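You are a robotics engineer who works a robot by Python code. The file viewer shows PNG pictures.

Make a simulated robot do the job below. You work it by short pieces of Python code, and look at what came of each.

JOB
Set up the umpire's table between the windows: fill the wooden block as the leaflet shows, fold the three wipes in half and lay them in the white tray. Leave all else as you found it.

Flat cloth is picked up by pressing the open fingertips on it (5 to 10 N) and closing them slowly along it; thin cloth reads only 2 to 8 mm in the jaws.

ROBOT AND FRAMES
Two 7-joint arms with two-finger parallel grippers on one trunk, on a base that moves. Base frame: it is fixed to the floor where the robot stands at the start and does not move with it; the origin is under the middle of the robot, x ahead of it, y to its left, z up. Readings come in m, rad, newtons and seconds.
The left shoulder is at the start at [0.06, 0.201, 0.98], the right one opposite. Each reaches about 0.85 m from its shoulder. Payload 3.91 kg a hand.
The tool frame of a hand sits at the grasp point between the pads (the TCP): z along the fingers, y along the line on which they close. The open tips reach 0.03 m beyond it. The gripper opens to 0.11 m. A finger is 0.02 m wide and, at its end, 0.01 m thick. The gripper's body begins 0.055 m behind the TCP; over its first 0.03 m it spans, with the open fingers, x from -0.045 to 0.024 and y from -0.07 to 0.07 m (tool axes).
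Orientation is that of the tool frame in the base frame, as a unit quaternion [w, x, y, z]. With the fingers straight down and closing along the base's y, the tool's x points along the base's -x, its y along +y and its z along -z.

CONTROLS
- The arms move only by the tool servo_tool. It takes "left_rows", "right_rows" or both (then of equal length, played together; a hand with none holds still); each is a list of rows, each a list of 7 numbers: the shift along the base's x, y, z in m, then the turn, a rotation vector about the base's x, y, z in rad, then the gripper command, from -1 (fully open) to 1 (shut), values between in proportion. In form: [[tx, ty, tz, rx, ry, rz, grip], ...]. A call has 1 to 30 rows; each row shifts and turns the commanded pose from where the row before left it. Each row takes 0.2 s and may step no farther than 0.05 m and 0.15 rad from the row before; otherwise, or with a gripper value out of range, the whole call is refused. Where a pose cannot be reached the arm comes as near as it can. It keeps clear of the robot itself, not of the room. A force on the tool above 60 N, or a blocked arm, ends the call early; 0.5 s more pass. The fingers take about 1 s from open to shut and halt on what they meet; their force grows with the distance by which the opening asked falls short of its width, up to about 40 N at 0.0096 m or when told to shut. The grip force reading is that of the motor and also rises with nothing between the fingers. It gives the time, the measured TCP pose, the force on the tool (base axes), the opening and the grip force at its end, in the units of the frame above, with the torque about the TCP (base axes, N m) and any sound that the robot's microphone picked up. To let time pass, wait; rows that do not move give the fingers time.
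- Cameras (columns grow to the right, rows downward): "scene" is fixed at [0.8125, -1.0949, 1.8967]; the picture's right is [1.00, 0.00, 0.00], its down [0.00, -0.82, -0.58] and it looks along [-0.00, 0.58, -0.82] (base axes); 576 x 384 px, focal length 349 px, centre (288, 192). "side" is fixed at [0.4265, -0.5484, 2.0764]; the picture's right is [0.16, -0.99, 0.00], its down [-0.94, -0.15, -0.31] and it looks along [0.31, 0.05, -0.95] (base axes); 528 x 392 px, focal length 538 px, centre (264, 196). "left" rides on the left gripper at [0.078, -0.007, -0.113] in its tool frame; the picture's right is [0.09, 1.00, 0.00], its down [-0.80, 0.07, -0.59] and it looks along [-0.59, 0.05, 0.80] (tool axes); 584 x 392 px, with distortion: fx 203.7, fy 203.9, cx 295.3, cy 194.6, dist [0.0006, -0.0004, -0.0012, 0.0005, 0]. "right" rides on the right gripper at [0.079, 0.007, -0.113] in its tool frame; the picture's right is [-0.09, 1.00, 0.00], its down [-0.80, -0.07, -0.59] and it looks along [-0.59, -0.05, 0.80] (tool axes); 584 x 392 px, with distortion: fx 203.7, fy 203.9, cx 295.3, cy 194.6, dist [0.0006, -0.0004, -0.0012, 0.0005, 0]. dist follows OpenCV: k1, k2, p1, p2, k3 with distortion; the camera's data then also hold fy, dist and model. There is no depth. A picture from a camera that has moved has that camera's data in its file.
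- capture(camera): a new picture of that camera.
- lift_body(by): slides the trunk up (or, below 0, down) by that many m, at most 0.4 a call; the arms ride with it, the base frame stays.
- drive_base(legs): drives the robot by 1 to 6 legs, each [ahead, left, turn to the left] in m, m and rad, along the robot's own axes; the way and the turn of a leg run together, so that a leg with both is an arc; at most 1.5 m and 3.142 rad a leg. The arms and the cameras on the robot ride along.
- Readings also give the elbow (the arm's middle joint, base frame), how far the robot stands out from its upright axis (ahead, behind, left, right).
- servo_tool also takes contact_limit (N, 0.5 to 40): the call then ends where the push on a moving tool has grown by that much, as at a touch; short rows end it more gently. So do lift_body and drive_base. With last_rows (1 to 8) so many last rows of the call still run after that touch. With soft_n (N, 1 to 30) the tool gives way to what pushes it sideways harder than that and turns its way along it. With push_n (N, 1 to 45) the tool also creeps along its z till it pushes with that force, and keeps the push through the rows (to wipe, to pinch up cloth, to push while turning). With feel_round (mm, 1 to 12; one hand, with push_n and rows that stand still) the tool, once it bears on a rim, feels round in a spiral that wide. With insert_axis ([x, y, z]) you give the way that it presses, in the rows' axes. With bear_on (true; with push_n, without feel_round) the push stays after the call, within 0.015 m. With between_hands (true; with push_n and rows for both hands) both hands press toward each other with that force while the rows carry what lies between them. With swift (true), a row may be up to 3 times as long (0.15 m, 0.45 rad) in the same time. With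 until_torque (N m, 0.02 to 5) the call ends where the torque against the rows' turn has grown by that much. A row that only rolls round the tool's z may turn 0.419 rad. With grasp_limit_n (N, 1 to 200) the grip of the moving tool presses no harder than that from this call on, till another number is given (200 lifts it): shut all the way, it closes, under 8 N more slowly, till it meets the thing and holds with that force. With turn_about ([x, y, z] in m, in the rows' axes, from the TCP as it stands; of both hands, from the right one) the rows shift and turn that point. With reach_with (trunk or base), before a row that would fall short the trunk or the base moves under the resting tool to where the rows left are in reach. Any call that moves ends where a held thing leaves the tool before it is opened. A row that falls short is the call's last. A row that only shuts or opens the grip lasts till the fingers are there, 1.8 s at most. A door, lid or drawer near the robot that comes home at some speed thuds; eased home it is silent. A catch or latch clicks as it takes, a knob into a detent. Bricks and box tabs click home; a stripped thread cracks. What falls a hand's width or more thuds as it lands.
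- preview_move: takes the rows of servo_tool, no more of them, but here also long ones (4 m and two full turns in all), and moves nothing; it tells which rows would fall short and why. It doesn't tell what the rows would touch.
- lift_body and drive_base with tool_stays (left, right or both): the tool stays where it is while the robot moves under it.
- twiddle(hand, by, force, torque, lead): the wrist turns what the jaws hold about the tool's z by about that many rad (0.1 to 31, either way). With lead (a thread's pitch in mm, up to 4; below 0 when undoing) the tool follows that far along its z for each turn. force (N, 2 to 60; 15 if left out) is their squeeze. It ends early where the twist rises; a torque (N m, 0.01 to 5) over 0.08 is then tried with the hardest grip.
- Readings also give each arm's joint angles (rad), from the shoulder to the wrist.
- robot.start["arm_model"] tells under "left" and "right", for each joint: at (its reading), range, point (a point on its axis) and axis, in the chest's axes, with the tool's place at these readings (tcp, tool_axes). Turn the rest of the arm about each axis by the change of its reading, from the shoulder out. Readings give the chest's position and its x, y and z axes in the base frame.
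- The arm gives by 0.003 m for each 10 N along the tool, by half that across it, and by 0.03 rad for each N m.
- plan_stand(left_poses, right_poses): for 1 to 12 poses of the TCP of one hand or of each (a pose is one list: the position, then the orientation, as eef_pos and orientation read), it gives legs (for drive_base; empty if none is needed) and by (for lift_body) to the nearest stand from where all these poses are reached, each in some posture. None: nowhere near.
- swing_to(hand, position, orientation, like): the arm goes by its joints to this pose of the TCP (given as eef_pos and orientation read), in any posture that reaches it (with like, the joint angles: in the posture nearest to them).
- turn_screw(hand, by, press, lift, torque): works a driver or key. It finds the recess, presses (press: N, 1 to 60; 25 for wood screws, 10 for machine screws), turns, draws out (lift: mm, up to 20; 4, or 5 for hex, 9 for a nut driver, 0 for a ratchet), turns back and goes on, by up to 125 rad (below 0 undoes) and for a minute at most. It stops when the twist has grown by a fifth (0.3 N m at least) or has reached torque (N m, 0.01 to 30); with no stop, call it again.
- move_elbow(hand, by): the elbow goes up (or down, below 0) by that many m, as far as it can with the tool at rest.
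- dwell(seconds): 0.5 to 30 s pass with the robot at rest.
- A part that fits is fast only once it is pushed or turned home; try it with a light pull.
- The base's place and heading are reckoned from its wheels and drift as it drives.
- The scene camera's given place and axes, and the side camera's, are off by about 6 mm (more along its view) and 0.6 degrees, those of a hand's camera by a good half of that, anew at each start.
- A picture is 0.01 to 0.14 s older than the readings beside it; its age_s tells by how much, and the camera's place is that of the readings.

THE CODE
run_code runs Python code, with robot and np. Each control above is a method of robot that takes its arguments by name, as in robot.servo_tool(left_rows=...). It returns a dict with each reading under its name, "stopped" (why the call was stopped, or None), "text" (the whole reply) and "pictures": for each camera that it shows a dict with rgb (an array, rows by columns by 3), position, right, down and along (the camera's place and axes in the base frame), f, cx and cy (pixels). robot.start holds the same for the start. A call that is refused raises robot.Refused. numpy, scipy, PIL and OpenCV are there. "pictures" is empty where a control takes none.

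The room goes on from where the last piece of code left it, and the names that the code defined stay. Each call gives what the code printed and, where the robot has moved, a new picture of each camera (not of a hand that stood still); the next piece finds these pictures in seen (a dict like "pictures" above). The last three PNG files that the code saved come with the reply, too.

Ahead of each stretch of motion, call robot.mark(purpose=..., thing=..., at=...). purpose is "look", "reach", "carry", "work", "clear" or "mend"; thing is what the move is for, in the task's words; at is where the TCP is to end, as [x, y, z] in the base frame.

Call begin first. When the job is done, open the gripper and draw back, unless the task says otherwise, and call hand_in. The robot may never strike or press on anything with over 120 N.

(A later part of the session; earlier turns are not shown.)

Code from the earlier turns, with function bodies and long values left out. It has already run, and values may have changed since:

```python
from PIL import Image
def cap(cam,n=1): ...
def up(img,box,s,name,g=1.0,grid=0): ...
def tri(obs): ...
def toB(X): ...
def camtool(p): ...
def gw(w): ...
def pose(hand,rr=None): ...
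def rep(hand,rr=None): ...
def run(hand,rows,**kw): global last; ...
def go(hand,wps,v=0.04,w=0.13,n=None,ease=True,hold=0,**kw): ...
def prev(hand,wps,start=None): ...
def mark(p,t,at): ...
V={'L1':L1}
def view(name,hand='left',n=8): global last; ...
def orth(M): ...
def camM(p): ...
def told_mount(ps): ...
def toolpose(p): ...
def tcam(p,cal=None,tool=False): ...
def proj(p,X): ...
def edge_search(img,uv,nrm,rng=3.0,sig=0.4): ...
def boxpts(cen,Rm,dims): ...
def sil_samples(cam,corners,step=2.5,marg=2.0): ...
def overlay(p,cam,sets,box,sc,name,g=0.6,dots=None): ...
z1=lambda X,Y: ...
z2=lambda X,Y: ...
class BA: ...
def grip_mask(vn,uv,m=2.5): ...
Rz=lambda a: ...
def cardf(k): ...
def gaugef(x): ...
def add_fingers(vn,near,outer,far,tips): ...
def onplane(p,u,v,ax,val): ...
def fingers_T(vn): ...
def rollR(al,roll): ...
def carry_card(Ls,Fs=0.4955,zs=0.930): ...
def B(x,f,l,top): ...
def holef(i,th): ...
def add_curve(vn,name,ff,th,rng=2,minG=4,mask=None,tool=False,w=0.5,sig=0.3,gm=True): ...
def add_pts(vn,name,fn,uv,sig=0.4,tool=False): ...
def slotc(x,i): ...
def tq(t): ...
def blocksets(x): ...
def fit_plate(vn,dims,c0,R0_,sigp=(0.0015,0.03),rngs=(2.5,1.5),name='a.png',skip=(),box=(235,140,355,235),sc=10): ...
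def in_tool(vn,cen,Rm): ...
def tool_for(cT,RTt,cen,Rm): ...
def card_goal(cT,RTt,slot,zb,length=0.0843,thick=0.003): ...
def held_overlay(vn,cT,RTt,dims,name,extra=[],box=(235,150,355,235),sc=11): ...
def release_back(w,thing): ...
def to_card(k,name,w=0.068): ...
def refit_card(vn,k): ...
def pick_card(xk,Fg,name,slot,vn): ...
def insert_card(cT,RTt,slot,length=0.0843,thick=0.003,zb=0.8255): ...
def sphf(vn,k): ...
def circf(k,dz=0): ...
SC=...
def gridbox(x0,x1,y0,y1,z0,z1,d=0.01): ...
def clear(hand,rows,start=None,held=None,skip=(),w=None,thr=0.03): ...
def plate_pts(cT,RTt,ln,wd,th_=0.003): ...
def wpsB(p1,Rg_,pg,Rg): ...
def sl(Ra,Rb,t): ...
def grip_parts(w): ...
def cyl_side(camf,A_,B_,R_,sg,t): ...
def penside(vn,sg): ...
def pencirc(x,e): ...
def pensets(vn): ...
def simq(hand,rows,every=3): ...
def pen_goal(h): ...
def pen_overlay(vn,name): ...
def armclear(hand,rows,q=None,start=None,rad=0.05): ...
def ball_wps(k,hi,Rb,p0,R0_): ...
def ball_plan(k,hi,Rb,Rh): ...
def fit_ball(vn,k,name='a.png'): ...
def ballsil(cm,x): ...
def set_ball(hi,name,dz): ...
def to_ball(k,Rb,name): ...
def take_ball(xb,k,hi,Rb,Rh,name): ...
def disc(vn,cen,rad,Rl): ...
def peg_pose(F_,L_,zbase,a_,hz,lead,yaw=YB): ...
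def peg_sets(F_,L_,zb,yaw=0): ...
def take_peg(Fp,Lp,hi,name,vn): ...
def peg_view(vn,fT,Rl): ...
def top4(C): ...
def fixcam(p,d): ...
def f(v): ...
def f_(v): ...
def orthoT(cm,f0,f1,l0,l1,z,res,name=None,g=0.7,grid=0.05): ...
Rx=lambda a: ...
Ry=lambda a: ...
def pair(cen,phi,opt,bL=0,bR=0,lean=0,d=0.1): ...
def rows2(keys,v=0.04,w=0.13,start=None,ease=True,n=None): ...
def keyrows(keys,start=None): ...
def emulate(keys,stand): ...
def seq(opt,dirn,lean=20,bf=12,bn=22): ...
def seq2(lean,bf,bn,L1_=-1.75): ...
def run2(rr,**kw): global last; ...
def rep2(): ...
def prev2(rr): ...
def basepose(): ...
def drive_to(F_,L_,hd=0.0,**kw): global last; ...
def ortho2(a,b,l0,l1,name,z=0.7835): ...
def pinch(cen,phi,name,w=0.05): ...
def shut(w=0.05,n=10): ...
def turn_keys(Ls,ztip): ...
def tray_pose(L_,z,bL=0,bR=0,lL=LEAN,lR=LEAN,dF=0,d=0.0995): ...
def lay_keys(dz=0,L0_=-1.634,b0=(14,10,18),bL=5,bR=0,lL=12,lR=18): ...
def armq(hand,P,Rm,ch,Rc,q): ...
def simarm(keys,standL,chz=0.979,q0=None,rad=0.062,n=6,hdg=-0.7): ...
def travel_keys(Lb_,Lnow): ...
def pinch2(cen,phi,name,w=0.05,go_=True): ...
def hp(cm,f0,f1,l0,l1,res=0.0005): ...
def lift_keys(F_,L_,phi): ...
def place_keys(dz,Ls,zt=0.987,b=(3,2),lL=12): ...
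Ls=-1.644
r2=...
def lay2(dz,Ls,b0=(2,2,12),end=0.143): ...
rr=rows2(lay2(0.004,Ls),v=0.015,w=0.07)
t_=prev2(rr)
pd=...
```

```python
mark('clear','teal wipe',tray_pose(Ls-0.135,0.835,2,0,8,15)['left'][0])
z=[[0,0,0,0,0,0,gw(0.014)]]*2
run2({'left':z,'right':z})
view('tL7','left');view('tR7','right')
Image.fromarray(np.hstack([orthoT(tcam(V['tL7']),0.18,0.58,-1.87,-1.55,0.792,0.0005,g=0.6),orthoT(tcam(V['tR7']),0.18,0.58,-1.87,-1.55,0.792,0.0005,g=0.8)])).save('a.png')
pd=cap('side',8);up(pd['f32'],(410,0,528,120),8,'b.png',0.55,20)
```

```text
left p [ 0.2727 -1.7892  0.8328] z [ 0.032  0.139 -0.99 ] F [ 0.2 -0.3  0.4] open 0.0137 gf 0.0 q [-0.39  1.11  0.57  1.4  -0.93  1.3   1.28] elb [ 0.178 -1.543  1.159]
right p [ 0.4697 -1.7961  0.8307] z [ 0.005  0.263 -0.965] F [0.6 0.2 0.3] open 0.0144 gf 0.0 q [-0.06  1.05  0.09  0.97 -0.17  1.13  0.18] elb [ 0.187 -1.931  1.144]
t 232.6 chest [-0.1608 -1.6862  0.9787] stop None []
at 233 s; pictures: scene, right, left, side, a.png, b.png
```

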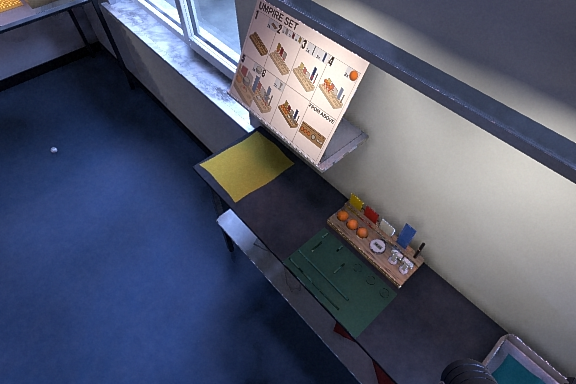

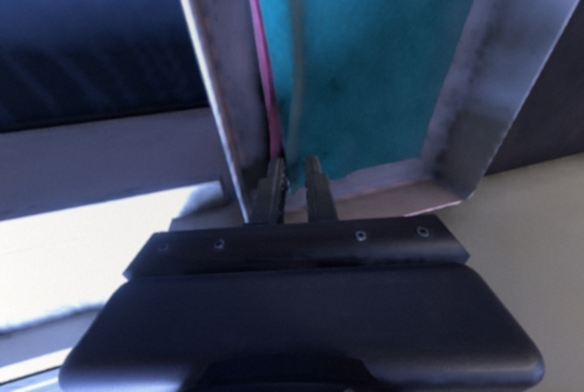

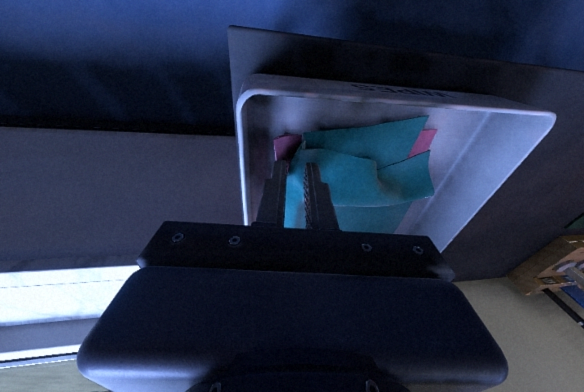

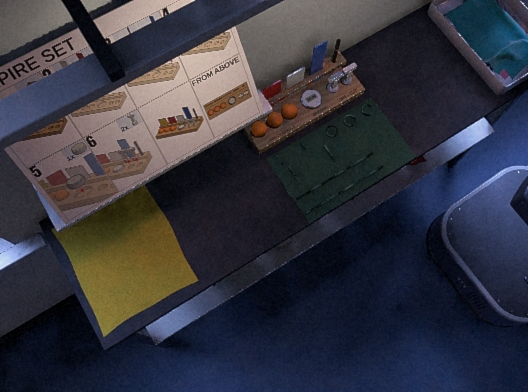

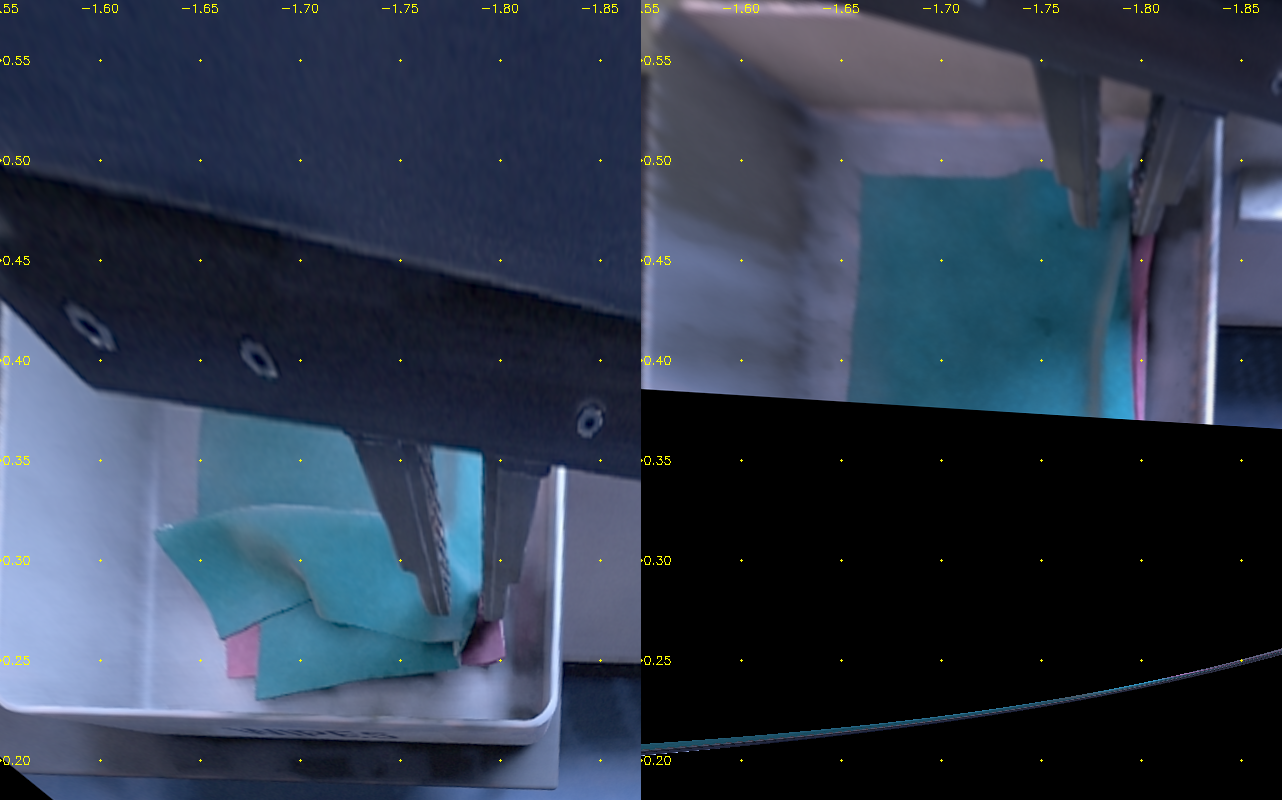

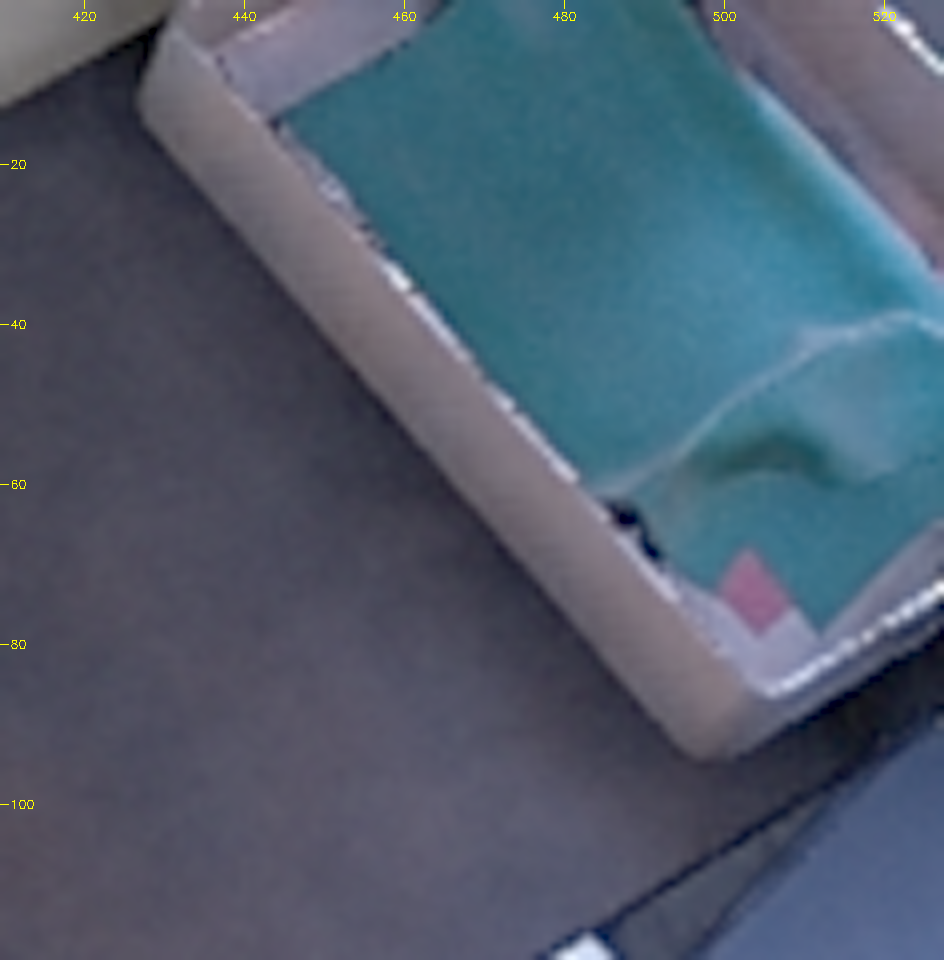

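```python
k1=tray_pose(Ls-0.140,0.83,2,0,8,15)
k2={'left':tray_pose(-1.745,0.862,2,0,4,15)['left'],'right':tray_pose(-1.765,0.875,2,0,8,15)['right']}
rr=rows2([(k1,None,None,0.015),(k2,None,None,0.025)]);t_=prev2(rr);print(t_)
if 'every row' in t_:
    mark('clear','teal wipe',k2['left'][0]);run2(rr)
    view('tL8','left',12);view('tR8','right')
    Image.fromarray(np.hstack([orthoT(tcam(V['tL8']),0.18,0.58,-1.87,-1.55,0.792,0.0005,g=0.6),orthoT(tcam(V['tR8']),0.18,0.58,-1.87,-1.55,0.792,0.0005,g=0.8)])).save('a.png')
    pd=cap('side',8);up(pd['f32'],(410,0,528,120),8,'b.png',0.55,20)
    up(V['tL8']['f32'],(220,70,420,230),5,'c.png',0.55,10)
```

```text
every row is in reach
left p [ 0.2683 -1.7467  0.8912] z [ 0.034  0.072 -0.997] F [ 0.4 -0.3  0.4] open 0.0137 gf 0.0 q [-0.28  0.91  0.63  1.53 -0.85  1.29  1.21] elb [ 0.154 -1.485  1.2  ]
right p [ 0.4719 -1.7745  0.9057] z [ 0.01   0.259 -0.966] F [ 0.3 -0.1  0.2] open 0.0144 gf 0.0 q [-0.15  0.99  0.09  0.87 -0.17  1.29  0.24] elb [ 0.174 -1.915  1.167]
t 234.1 chest [-0.1609 -1.686   0.9787] stop None []
at 234 s; pictures: scene, right, left, side, a.png, b.png, c.png
```

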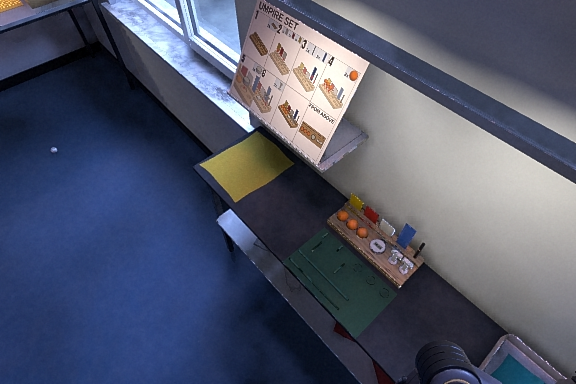

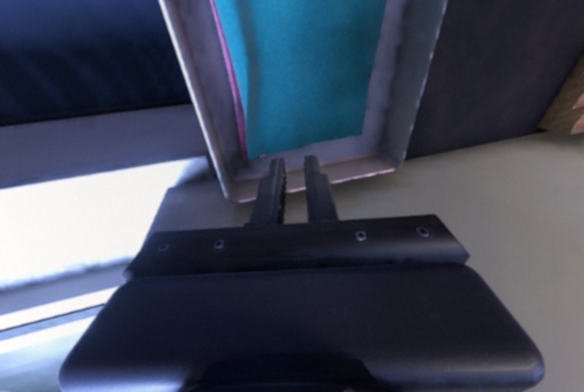

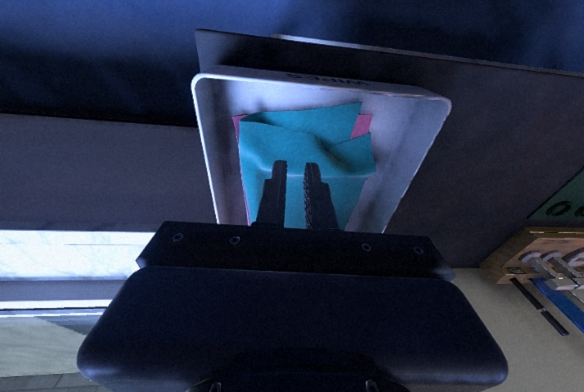

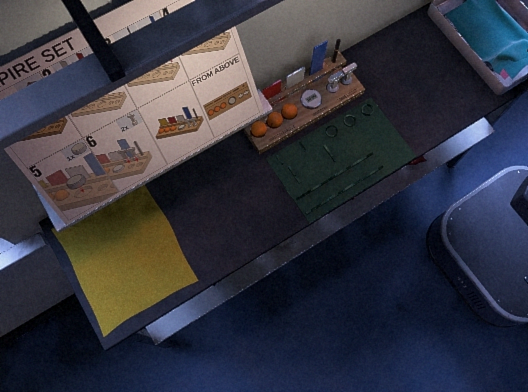

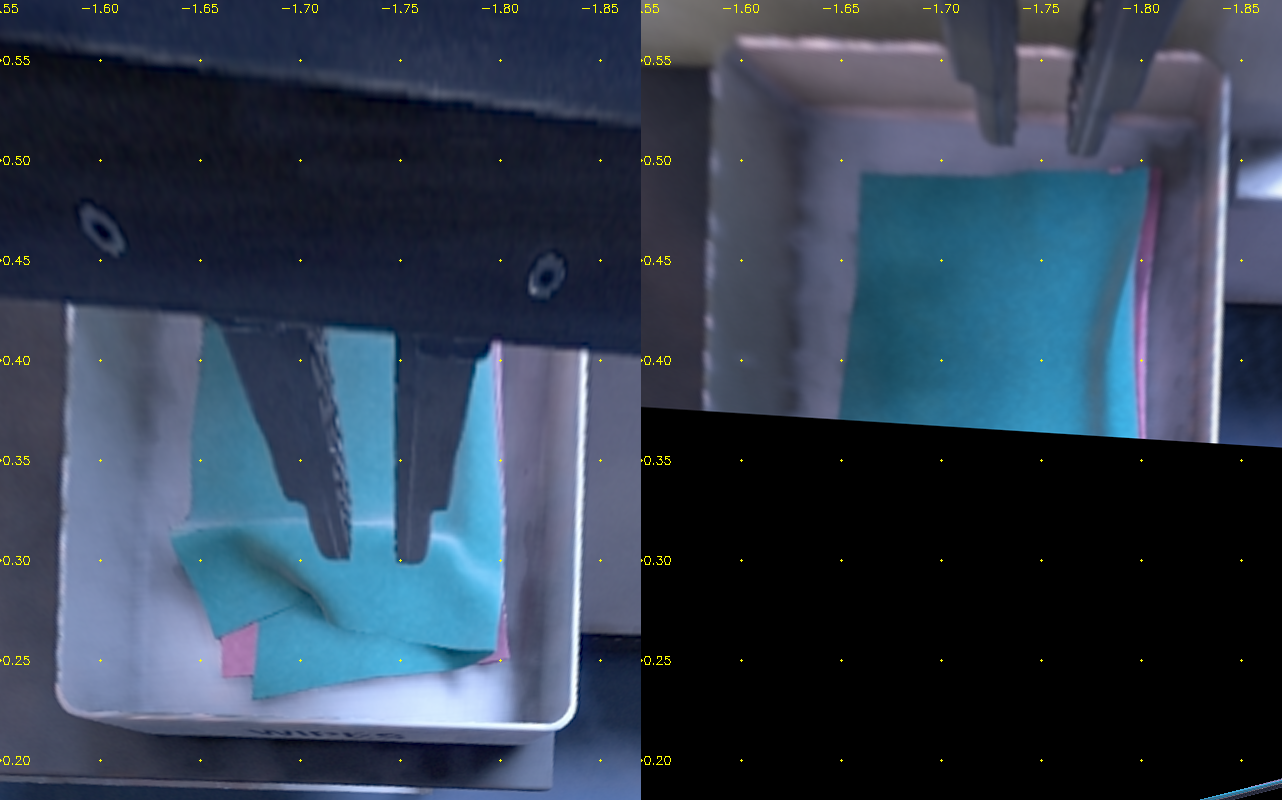

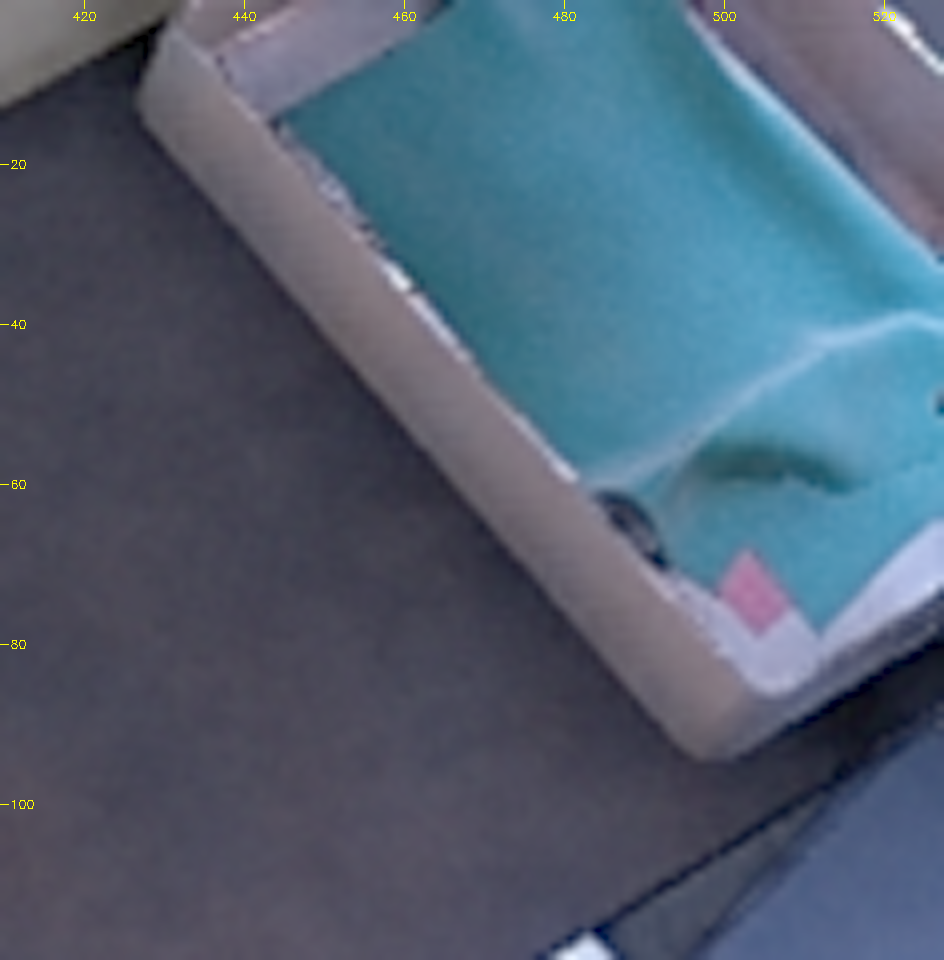

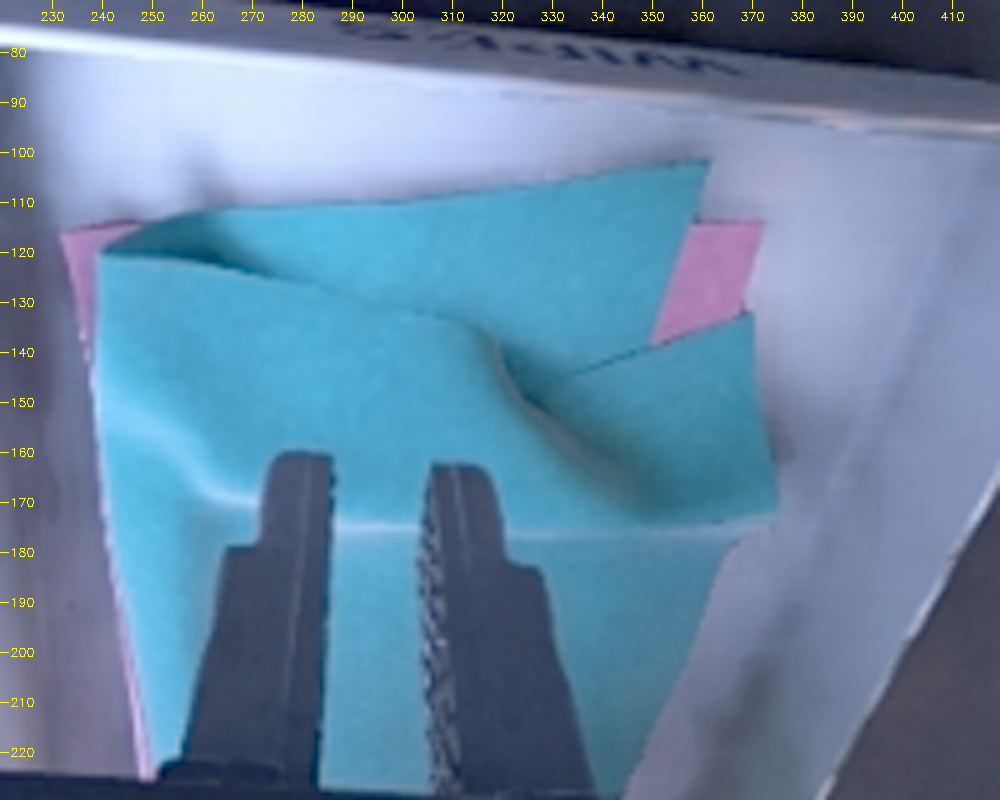

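```python
up(V['tL7']['f32'],(260,100,460,230),5,'a.png',0.55,10)
c7=tcam(V['tL7']);c8=tcam(V['tL8'])
for nm,a_,b_ in[('ridge end',(434,195),(375,173)),('corner',(430,150),(370,132)),('bottom corner',(427.5,116),(361.5,101.5)),('pink corner',(437,129),(372,114))]:
    print(nm,tri([(c7,*a_),(c8,*b_)]))
def one(hand,F_,L_,z,lean=0,b=0):
    R_=pair([0,0,0],89.3,2,b,b,lean)[hand][1];return (np.array([F_,L_,z])-R_[:,2]*0.03,R_)
ka={'left':one('left',0.284,-1.680,0.835,2),'right':one('right',0.462,-1.75,0.835,10)}
kb={'left':one('left',0.280,-1.672,0.797,0),'right':one('right',0.46,-1.745,0.798,8)}
kc={'left':one('left',0.256,-1.666,0.788,0),'right':one('right',0.46,-1.745,0.788,8)}
rr=rows2([(ka,1,gw(0.014),0.025),(kb,1,gw(0.014),0.012),(kc,)]);print(len(rr['left']),prev2(rr))
for hd in rr: clear(hd,rr[hd],skip=('table',),thr=0.05)
```

```text
ridge end (array([ 0.3031, -1.6434,  0.8068]), [np.float64(0.0007818867656676749), np.float64(0.0007818867656674111)])
corner (array([ 0.2624, -1.6558,  0.7881]), [np.float64(0.0002122633487919202), np.float64(0.00021226334879183843)])
bottom corner (array([ 0.2318, -1.6743,  0.7875]), [np.float64(0.00038770901772850673), np.float64(0.0003877090177284035)])
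pink corner (array([ 0.2429, -1.6596,  0.7879]), [np.float64(5.401007126534587e-05), np.float64(5.4010071265316734e-05)])
8 every row is in reach
8 rows; fing-trayF 29mm@7, fing-trayL 31mm@7, body-trayL 44mm@7, body-trayF 45mm@7
8 rows; wrist-wall 24mm@0, body-trayR 33mm@7, body-trayB 39mm@7, body-wall 39mm@0, fing-trayR 49mm@7
at 234 s; pictures: scene, side, a.png
```

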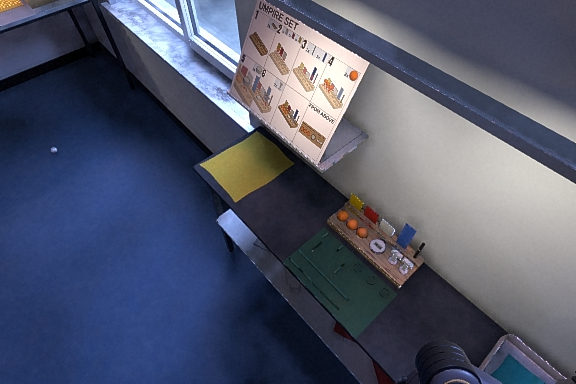

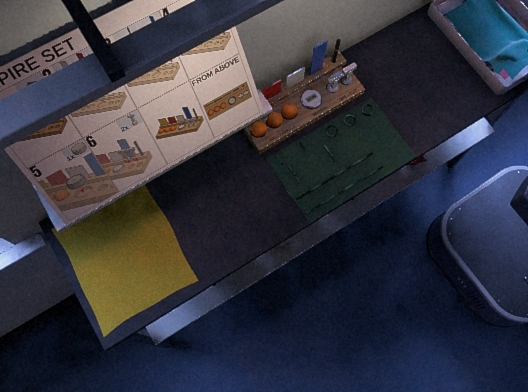

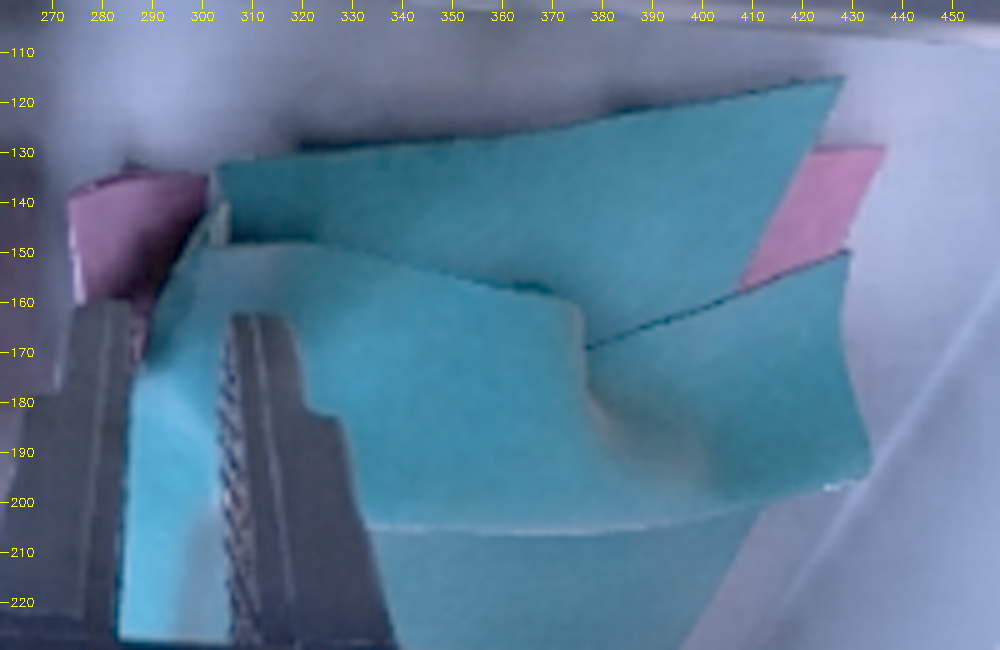

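```python
ka={'left':one('left',0.283,-1.678,0.835,2),'right':one('right',0.462,-1.75,0.835,10)}
kb={'left':one('left',0.280,-1.672,0.792,0),'right':one('right',0.46,-1.745,0.794,8)}
rr=rows2([(ka,1,gw(0.014),0.025),(kb,1,gw(0.014),0.012)])
mark('mend','teal wipe',kb['left'][0]+[-0.02,0.013,-0.005]);run2(rr)
run2({'left':[[0,0,0,0,0,0,1.0]]*4,'right':[[0,0,0,0,0,0,gw(0.014)]]*4},push_n=3)
view('tL9','left',8);up(V['tL9']['f32'],(120,70,420,230),4,'a.png',0.55,20)
```

```text
left p [ 0.2792 -1.6717  0.8228] z [ 0.004  0.005 -1.   ] F [ 0.5 -0.4  0.6] open 0.0 gf 31.0 q [-0.05  0.89  0.59  1.72 -0.92  1.06  1.13] elb [ 0.161 -1.426  1.182]
right p [ 0.4602 -1.7491  0.8224] z [ 0.001  0.134 -0.991] F [0.4 0.3 0.1] open 0.0144 gf 0.1 q [-0.22  1.1   0.01  0.97 -0.24  1.13  0.34] elb [ 0.188 -1.883  1.146]
t 236.1 chest [-0.1608 -1.6856  0.9783] stop None []
left p [ 0.2794 -1.6716  0.8196] z [ 0.004  0.005 -1.   ] F [ 0.8 -0.3  0.9] open 0.0 gf 30.9 q [-0.05  0.9   0.59  1.72 -0.92  1.05  1.13] elb [ 0.163 -1.426  1.181]
right p [ 0.46   -1.7488  0.8198] z [ 0.003  0.134 -0.991] F [ 0.5 -0.4  3.3] open 0.0144 gf 0.0 q [-0.22  1.1   0.01  0.97 -0.24  1.12  0.34] elb [ 0.189 -1.882  1.145]
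t 237.4 chest [-0.1611 -1.6857  0.9784] stop None []
at 238 s; pictures: scene, right, left, side, a.png
```

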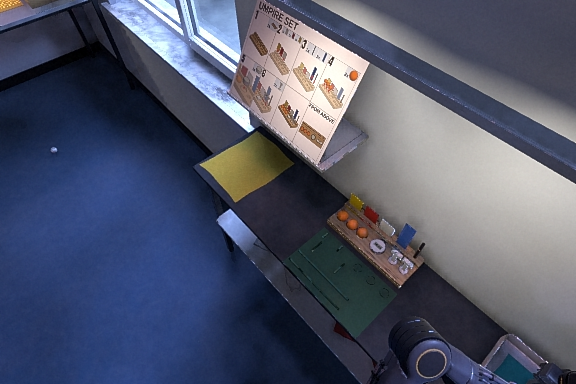

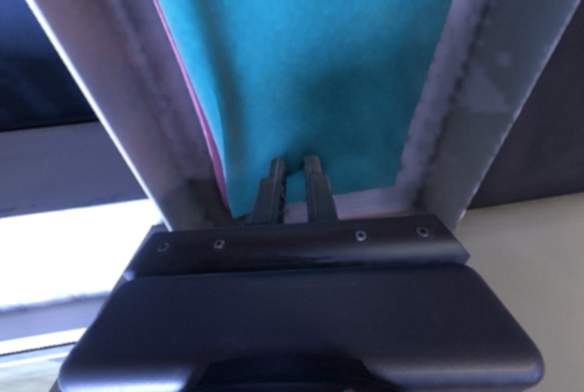

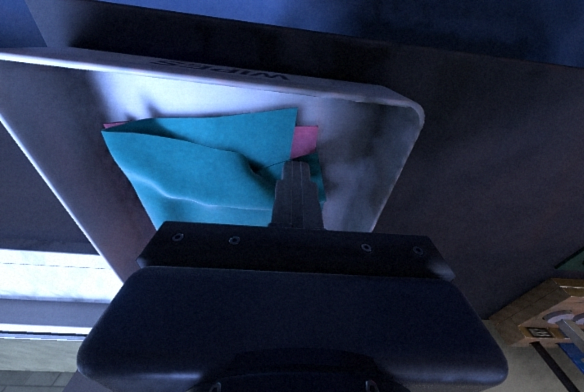

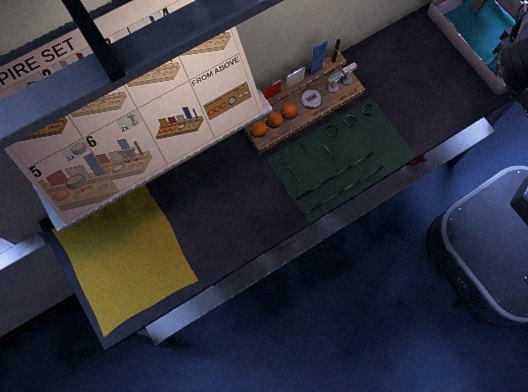

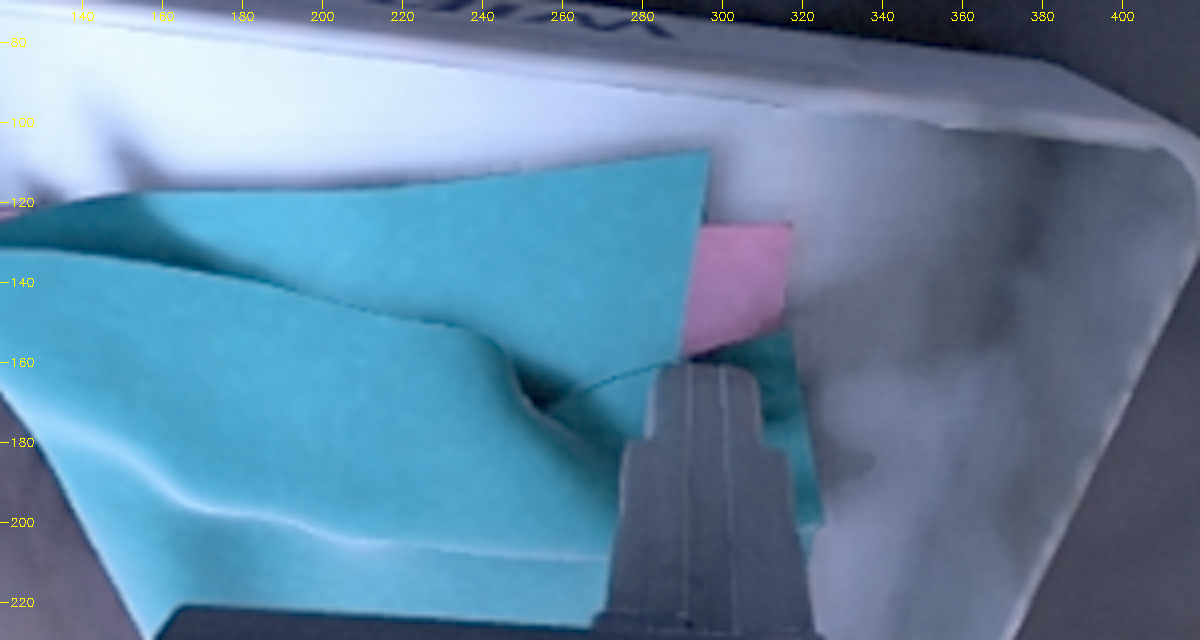

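```python
mark('mend','teal wipe',pose('left')[0]+[-0.02,0.012,-0.002])
last=robot.servo_tool(left_rows=[[0,0,0,0,0,0,1.0]]*3,push_n=3);rep2()
if last['left_force'][2]>1.6:
    d_=toB([-0.020,0.012,0])/6
    last=robot.servo_tool(left_rows=[[*map(float,d_),0,0,0,1.0]]*6,push_n=2.5);rep2()
view('tL10','left',8);up(V['tL10']['f32'],(100,70,400,230),4,'a.png',0.55,20)
orthoT(tcam(V['tL10']),0.18,0.40,-1.87,-1.58,0.789,0.0004,'b.png',g=0.6);
```

```text
left p [ 0.2798 -1.6715  0.8187] z [-0.003 -0.003 -1.   ] F [ 0.2 -0.3  1.5] open 0.0 gf 30.9 q [-0.04  0.9   0.59  1.72 -0.92  1.05  1.12] elb [ 0.163 -1.425  1.179]
right p [ 0.4601 -1.7487  0.8198] z [ 0.002  0.132 -0.991] F [ 0.2 -0.5  3.5] open 0.0145 gf 0.0 q [-0.22  1.1   0.01  0.97 -0.24  1.13  0.34] elb [ 0.189 -1.882  1.145]
t 238.6 chest [-0.1611 -1.6857  0.9783] stop None []
at 239 s; pictures: scene, side, a.png, b.png
```

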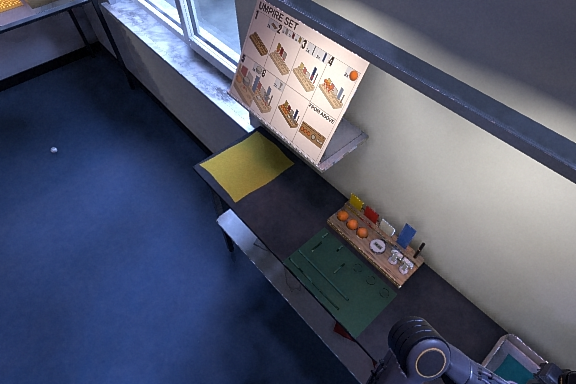

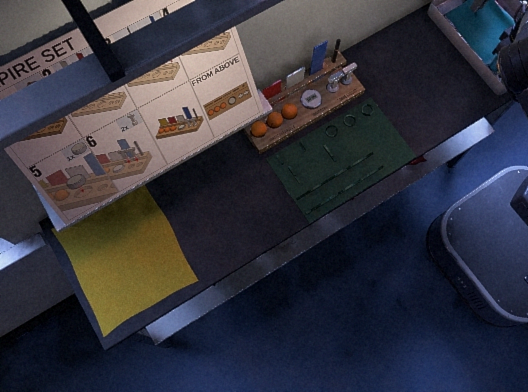

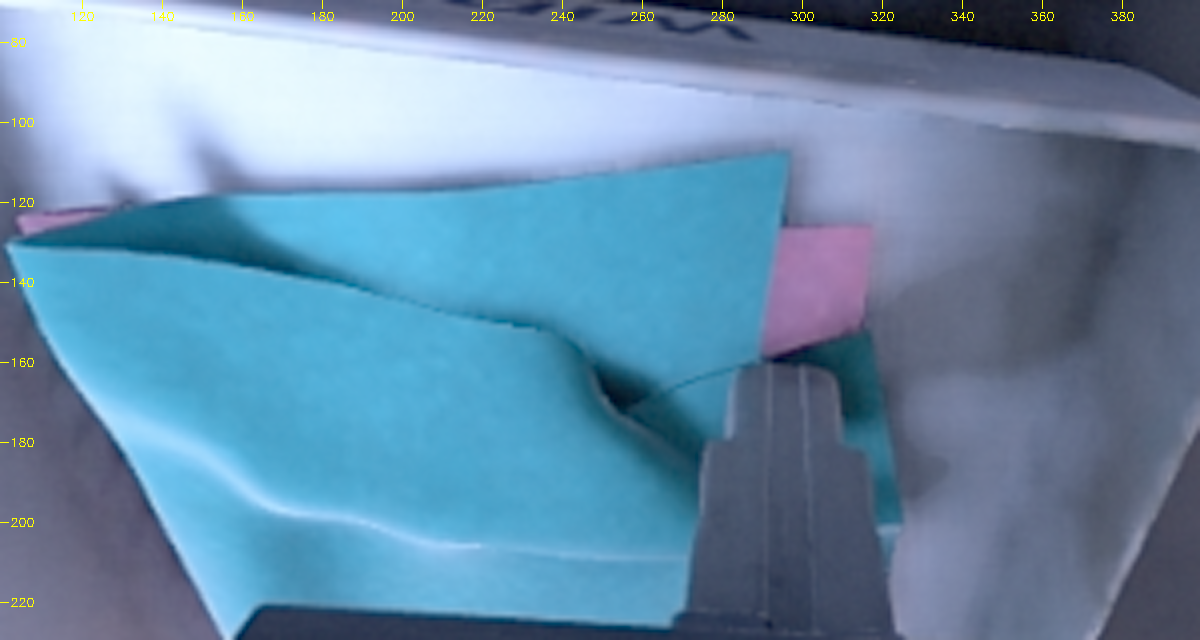

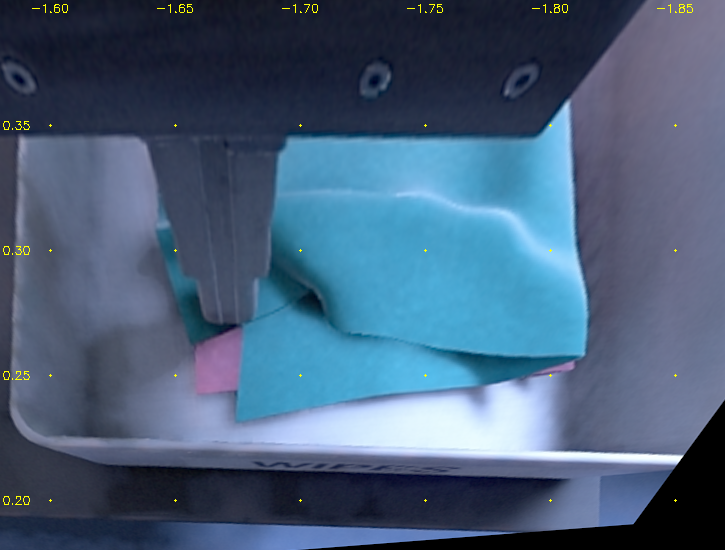

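```python
d_=toB([-0.021,0.012,0])/6
last=robot.servo_tool(left_rows=[[*map(float,d_),0,0,0,1.0]]*6,push_n=2.5);rep2()
view('tL10','left',8);up(V['tL10']['f32'],(100,70,400,230),4,'a.png',0.55,20)
orthoT(tcam(V['tL10']),0.18,0.40,-1.87,-1.58,0.789,0.0004,'b.png',g=0.6);
pd=cap('side',8);up(pd['f32'],(410,0,528,120),8,'c.png',0.55,20)
```

```text
left p [ 0.2592 -1.66    0.8179] z [-0.001 -0.004 -1.   ] F [ 1.2 -0.7  1.6] open 0.0 gf 30.5 q [-0.02  0.85  0.59  1.81 -0.92  1.01  1.15] elb [ 0.153 -1.416  1.19 ]
right p [ 0.46   -1.7488  0.8199] z [ 0.003  0.134 -0.991] F [0.7 0.  3.2] open 0.0145 gf 0.1 q [-0.22  1.1   0.01  0.97 -0.24  1.13  0.34] elb [ 0.189 -1.882  1.145]
t 240.2 chest [-0.1612 -1.6856  0.9783] stop None []
at 240 s; pictures: scene, left, side, a.png, b.png, c.png
```

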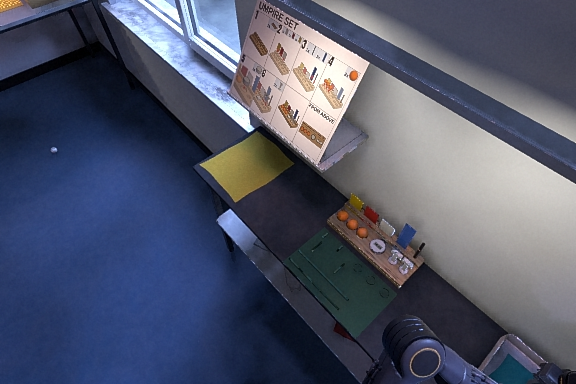

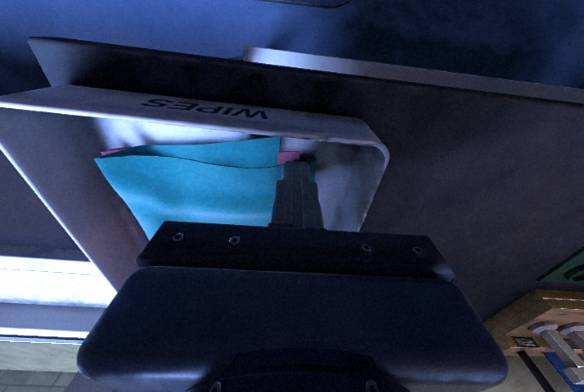

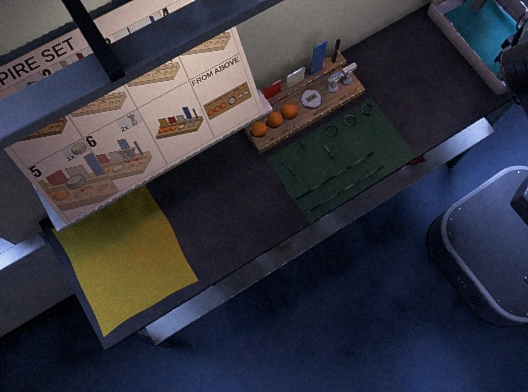

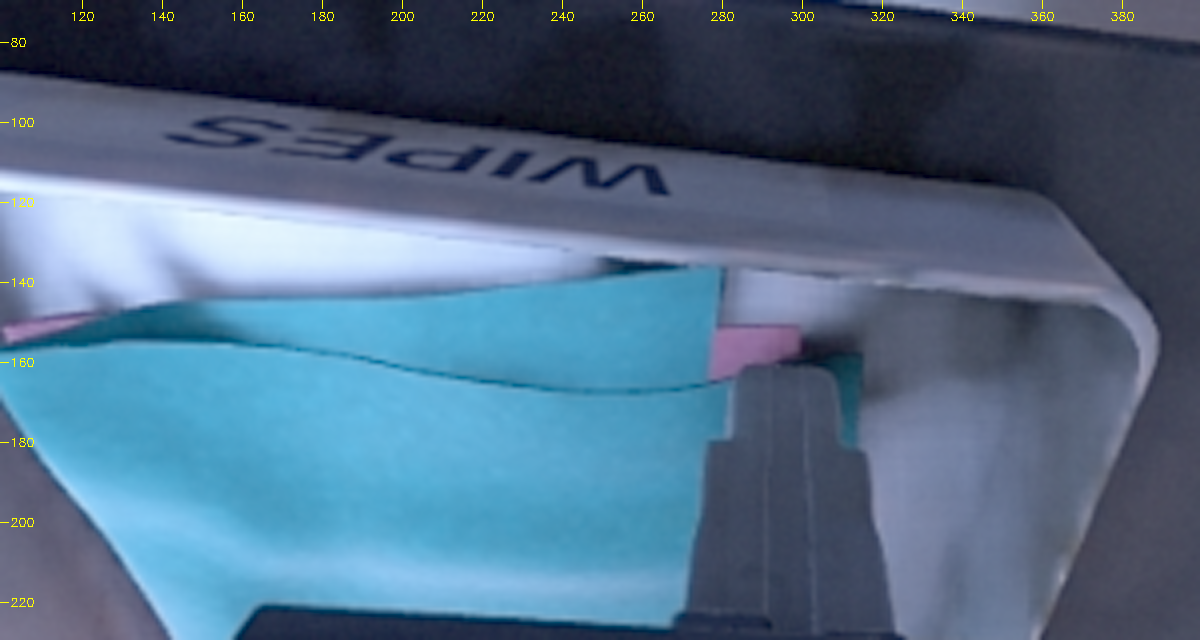

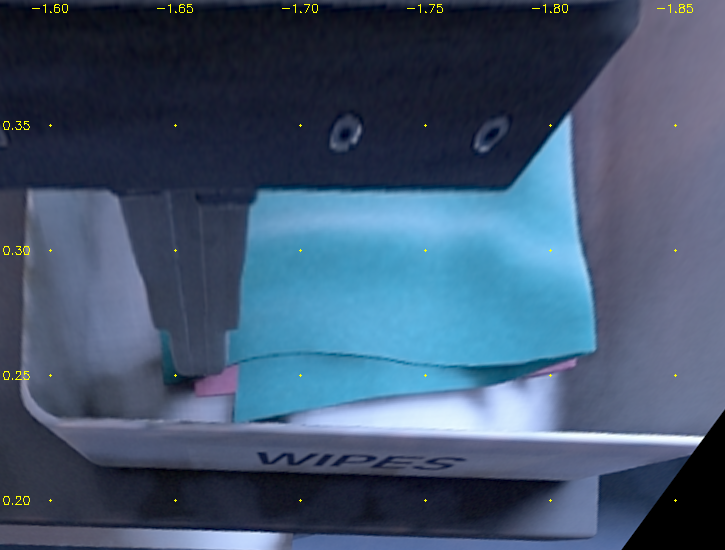

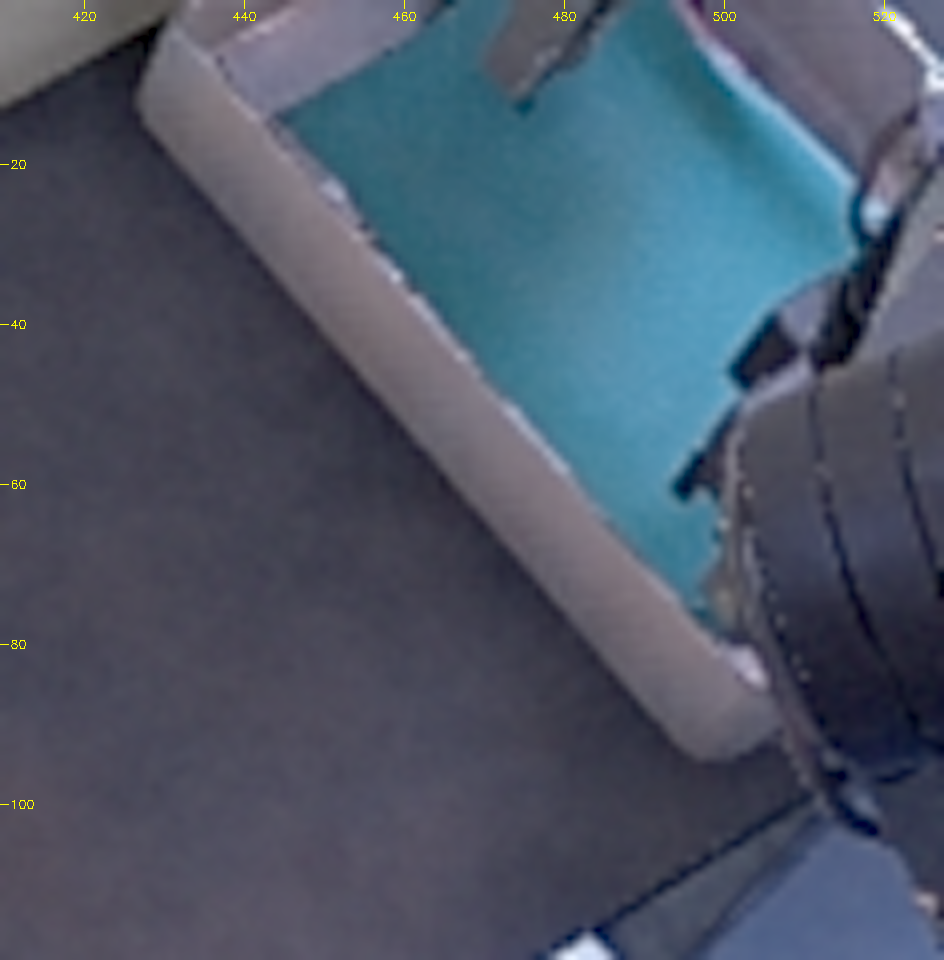

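```python
mark('mend','teal wipe',pose('left')[0]+[-0.011,-0.009,0])
d_=toB([-0.011,-0.009,0])/4
last=robot.servo_tool(left_rows=[[*map(float,d_),0,0,0,1.0]]*4,push_n=2.5);rep2()
view('tL11','left',8);up(V['tL11']['f32'],(100,70,400,230),4,'a.png',0.55,20)
view('tR11','right',8)
Image.fromarray(np.hstack([orthoT(tcam(V['tL11']),0.18,0.58,-1.87,-1.55,0.789,0.0005,g=0.6),orthoT(tcam(V['tR11']),0.18,0.58,-1.87,-1.55,0.789,0.0005,g=0.8)])).save('b.png')
pd=cap('side',8);up(pd['f32'],(410,0,528,120),8,'c.png',0.55,20)
```

```text
left p [ 0.2485 -1.6682  0.8178] z [-0.001 -0.002 -1.   ] F [1.3 0.6 2.2] open 0.0 gf 31.3 q [-0.05  0.85  0.58  1.83 -0.92  1.    1.19] elb [ 0.152 -1.422  1.193]
right p [ 0.4601 -1.7487  0.8198] z [ 0.002  0.132 -0.991] F [ 0.1 -0.2  3.1] open 0.0144 gf 0.1 q [-0.22  1.1   0.01  0.97 -0.24  1.13  0.34] elb [ 0.189 -1.882  1.145]
t 241.4 chest [-0.1612 -1.6856  0.9783] stop None []
at 242 s; pictures: scene, left, side, a.png, b.png, c.png
```

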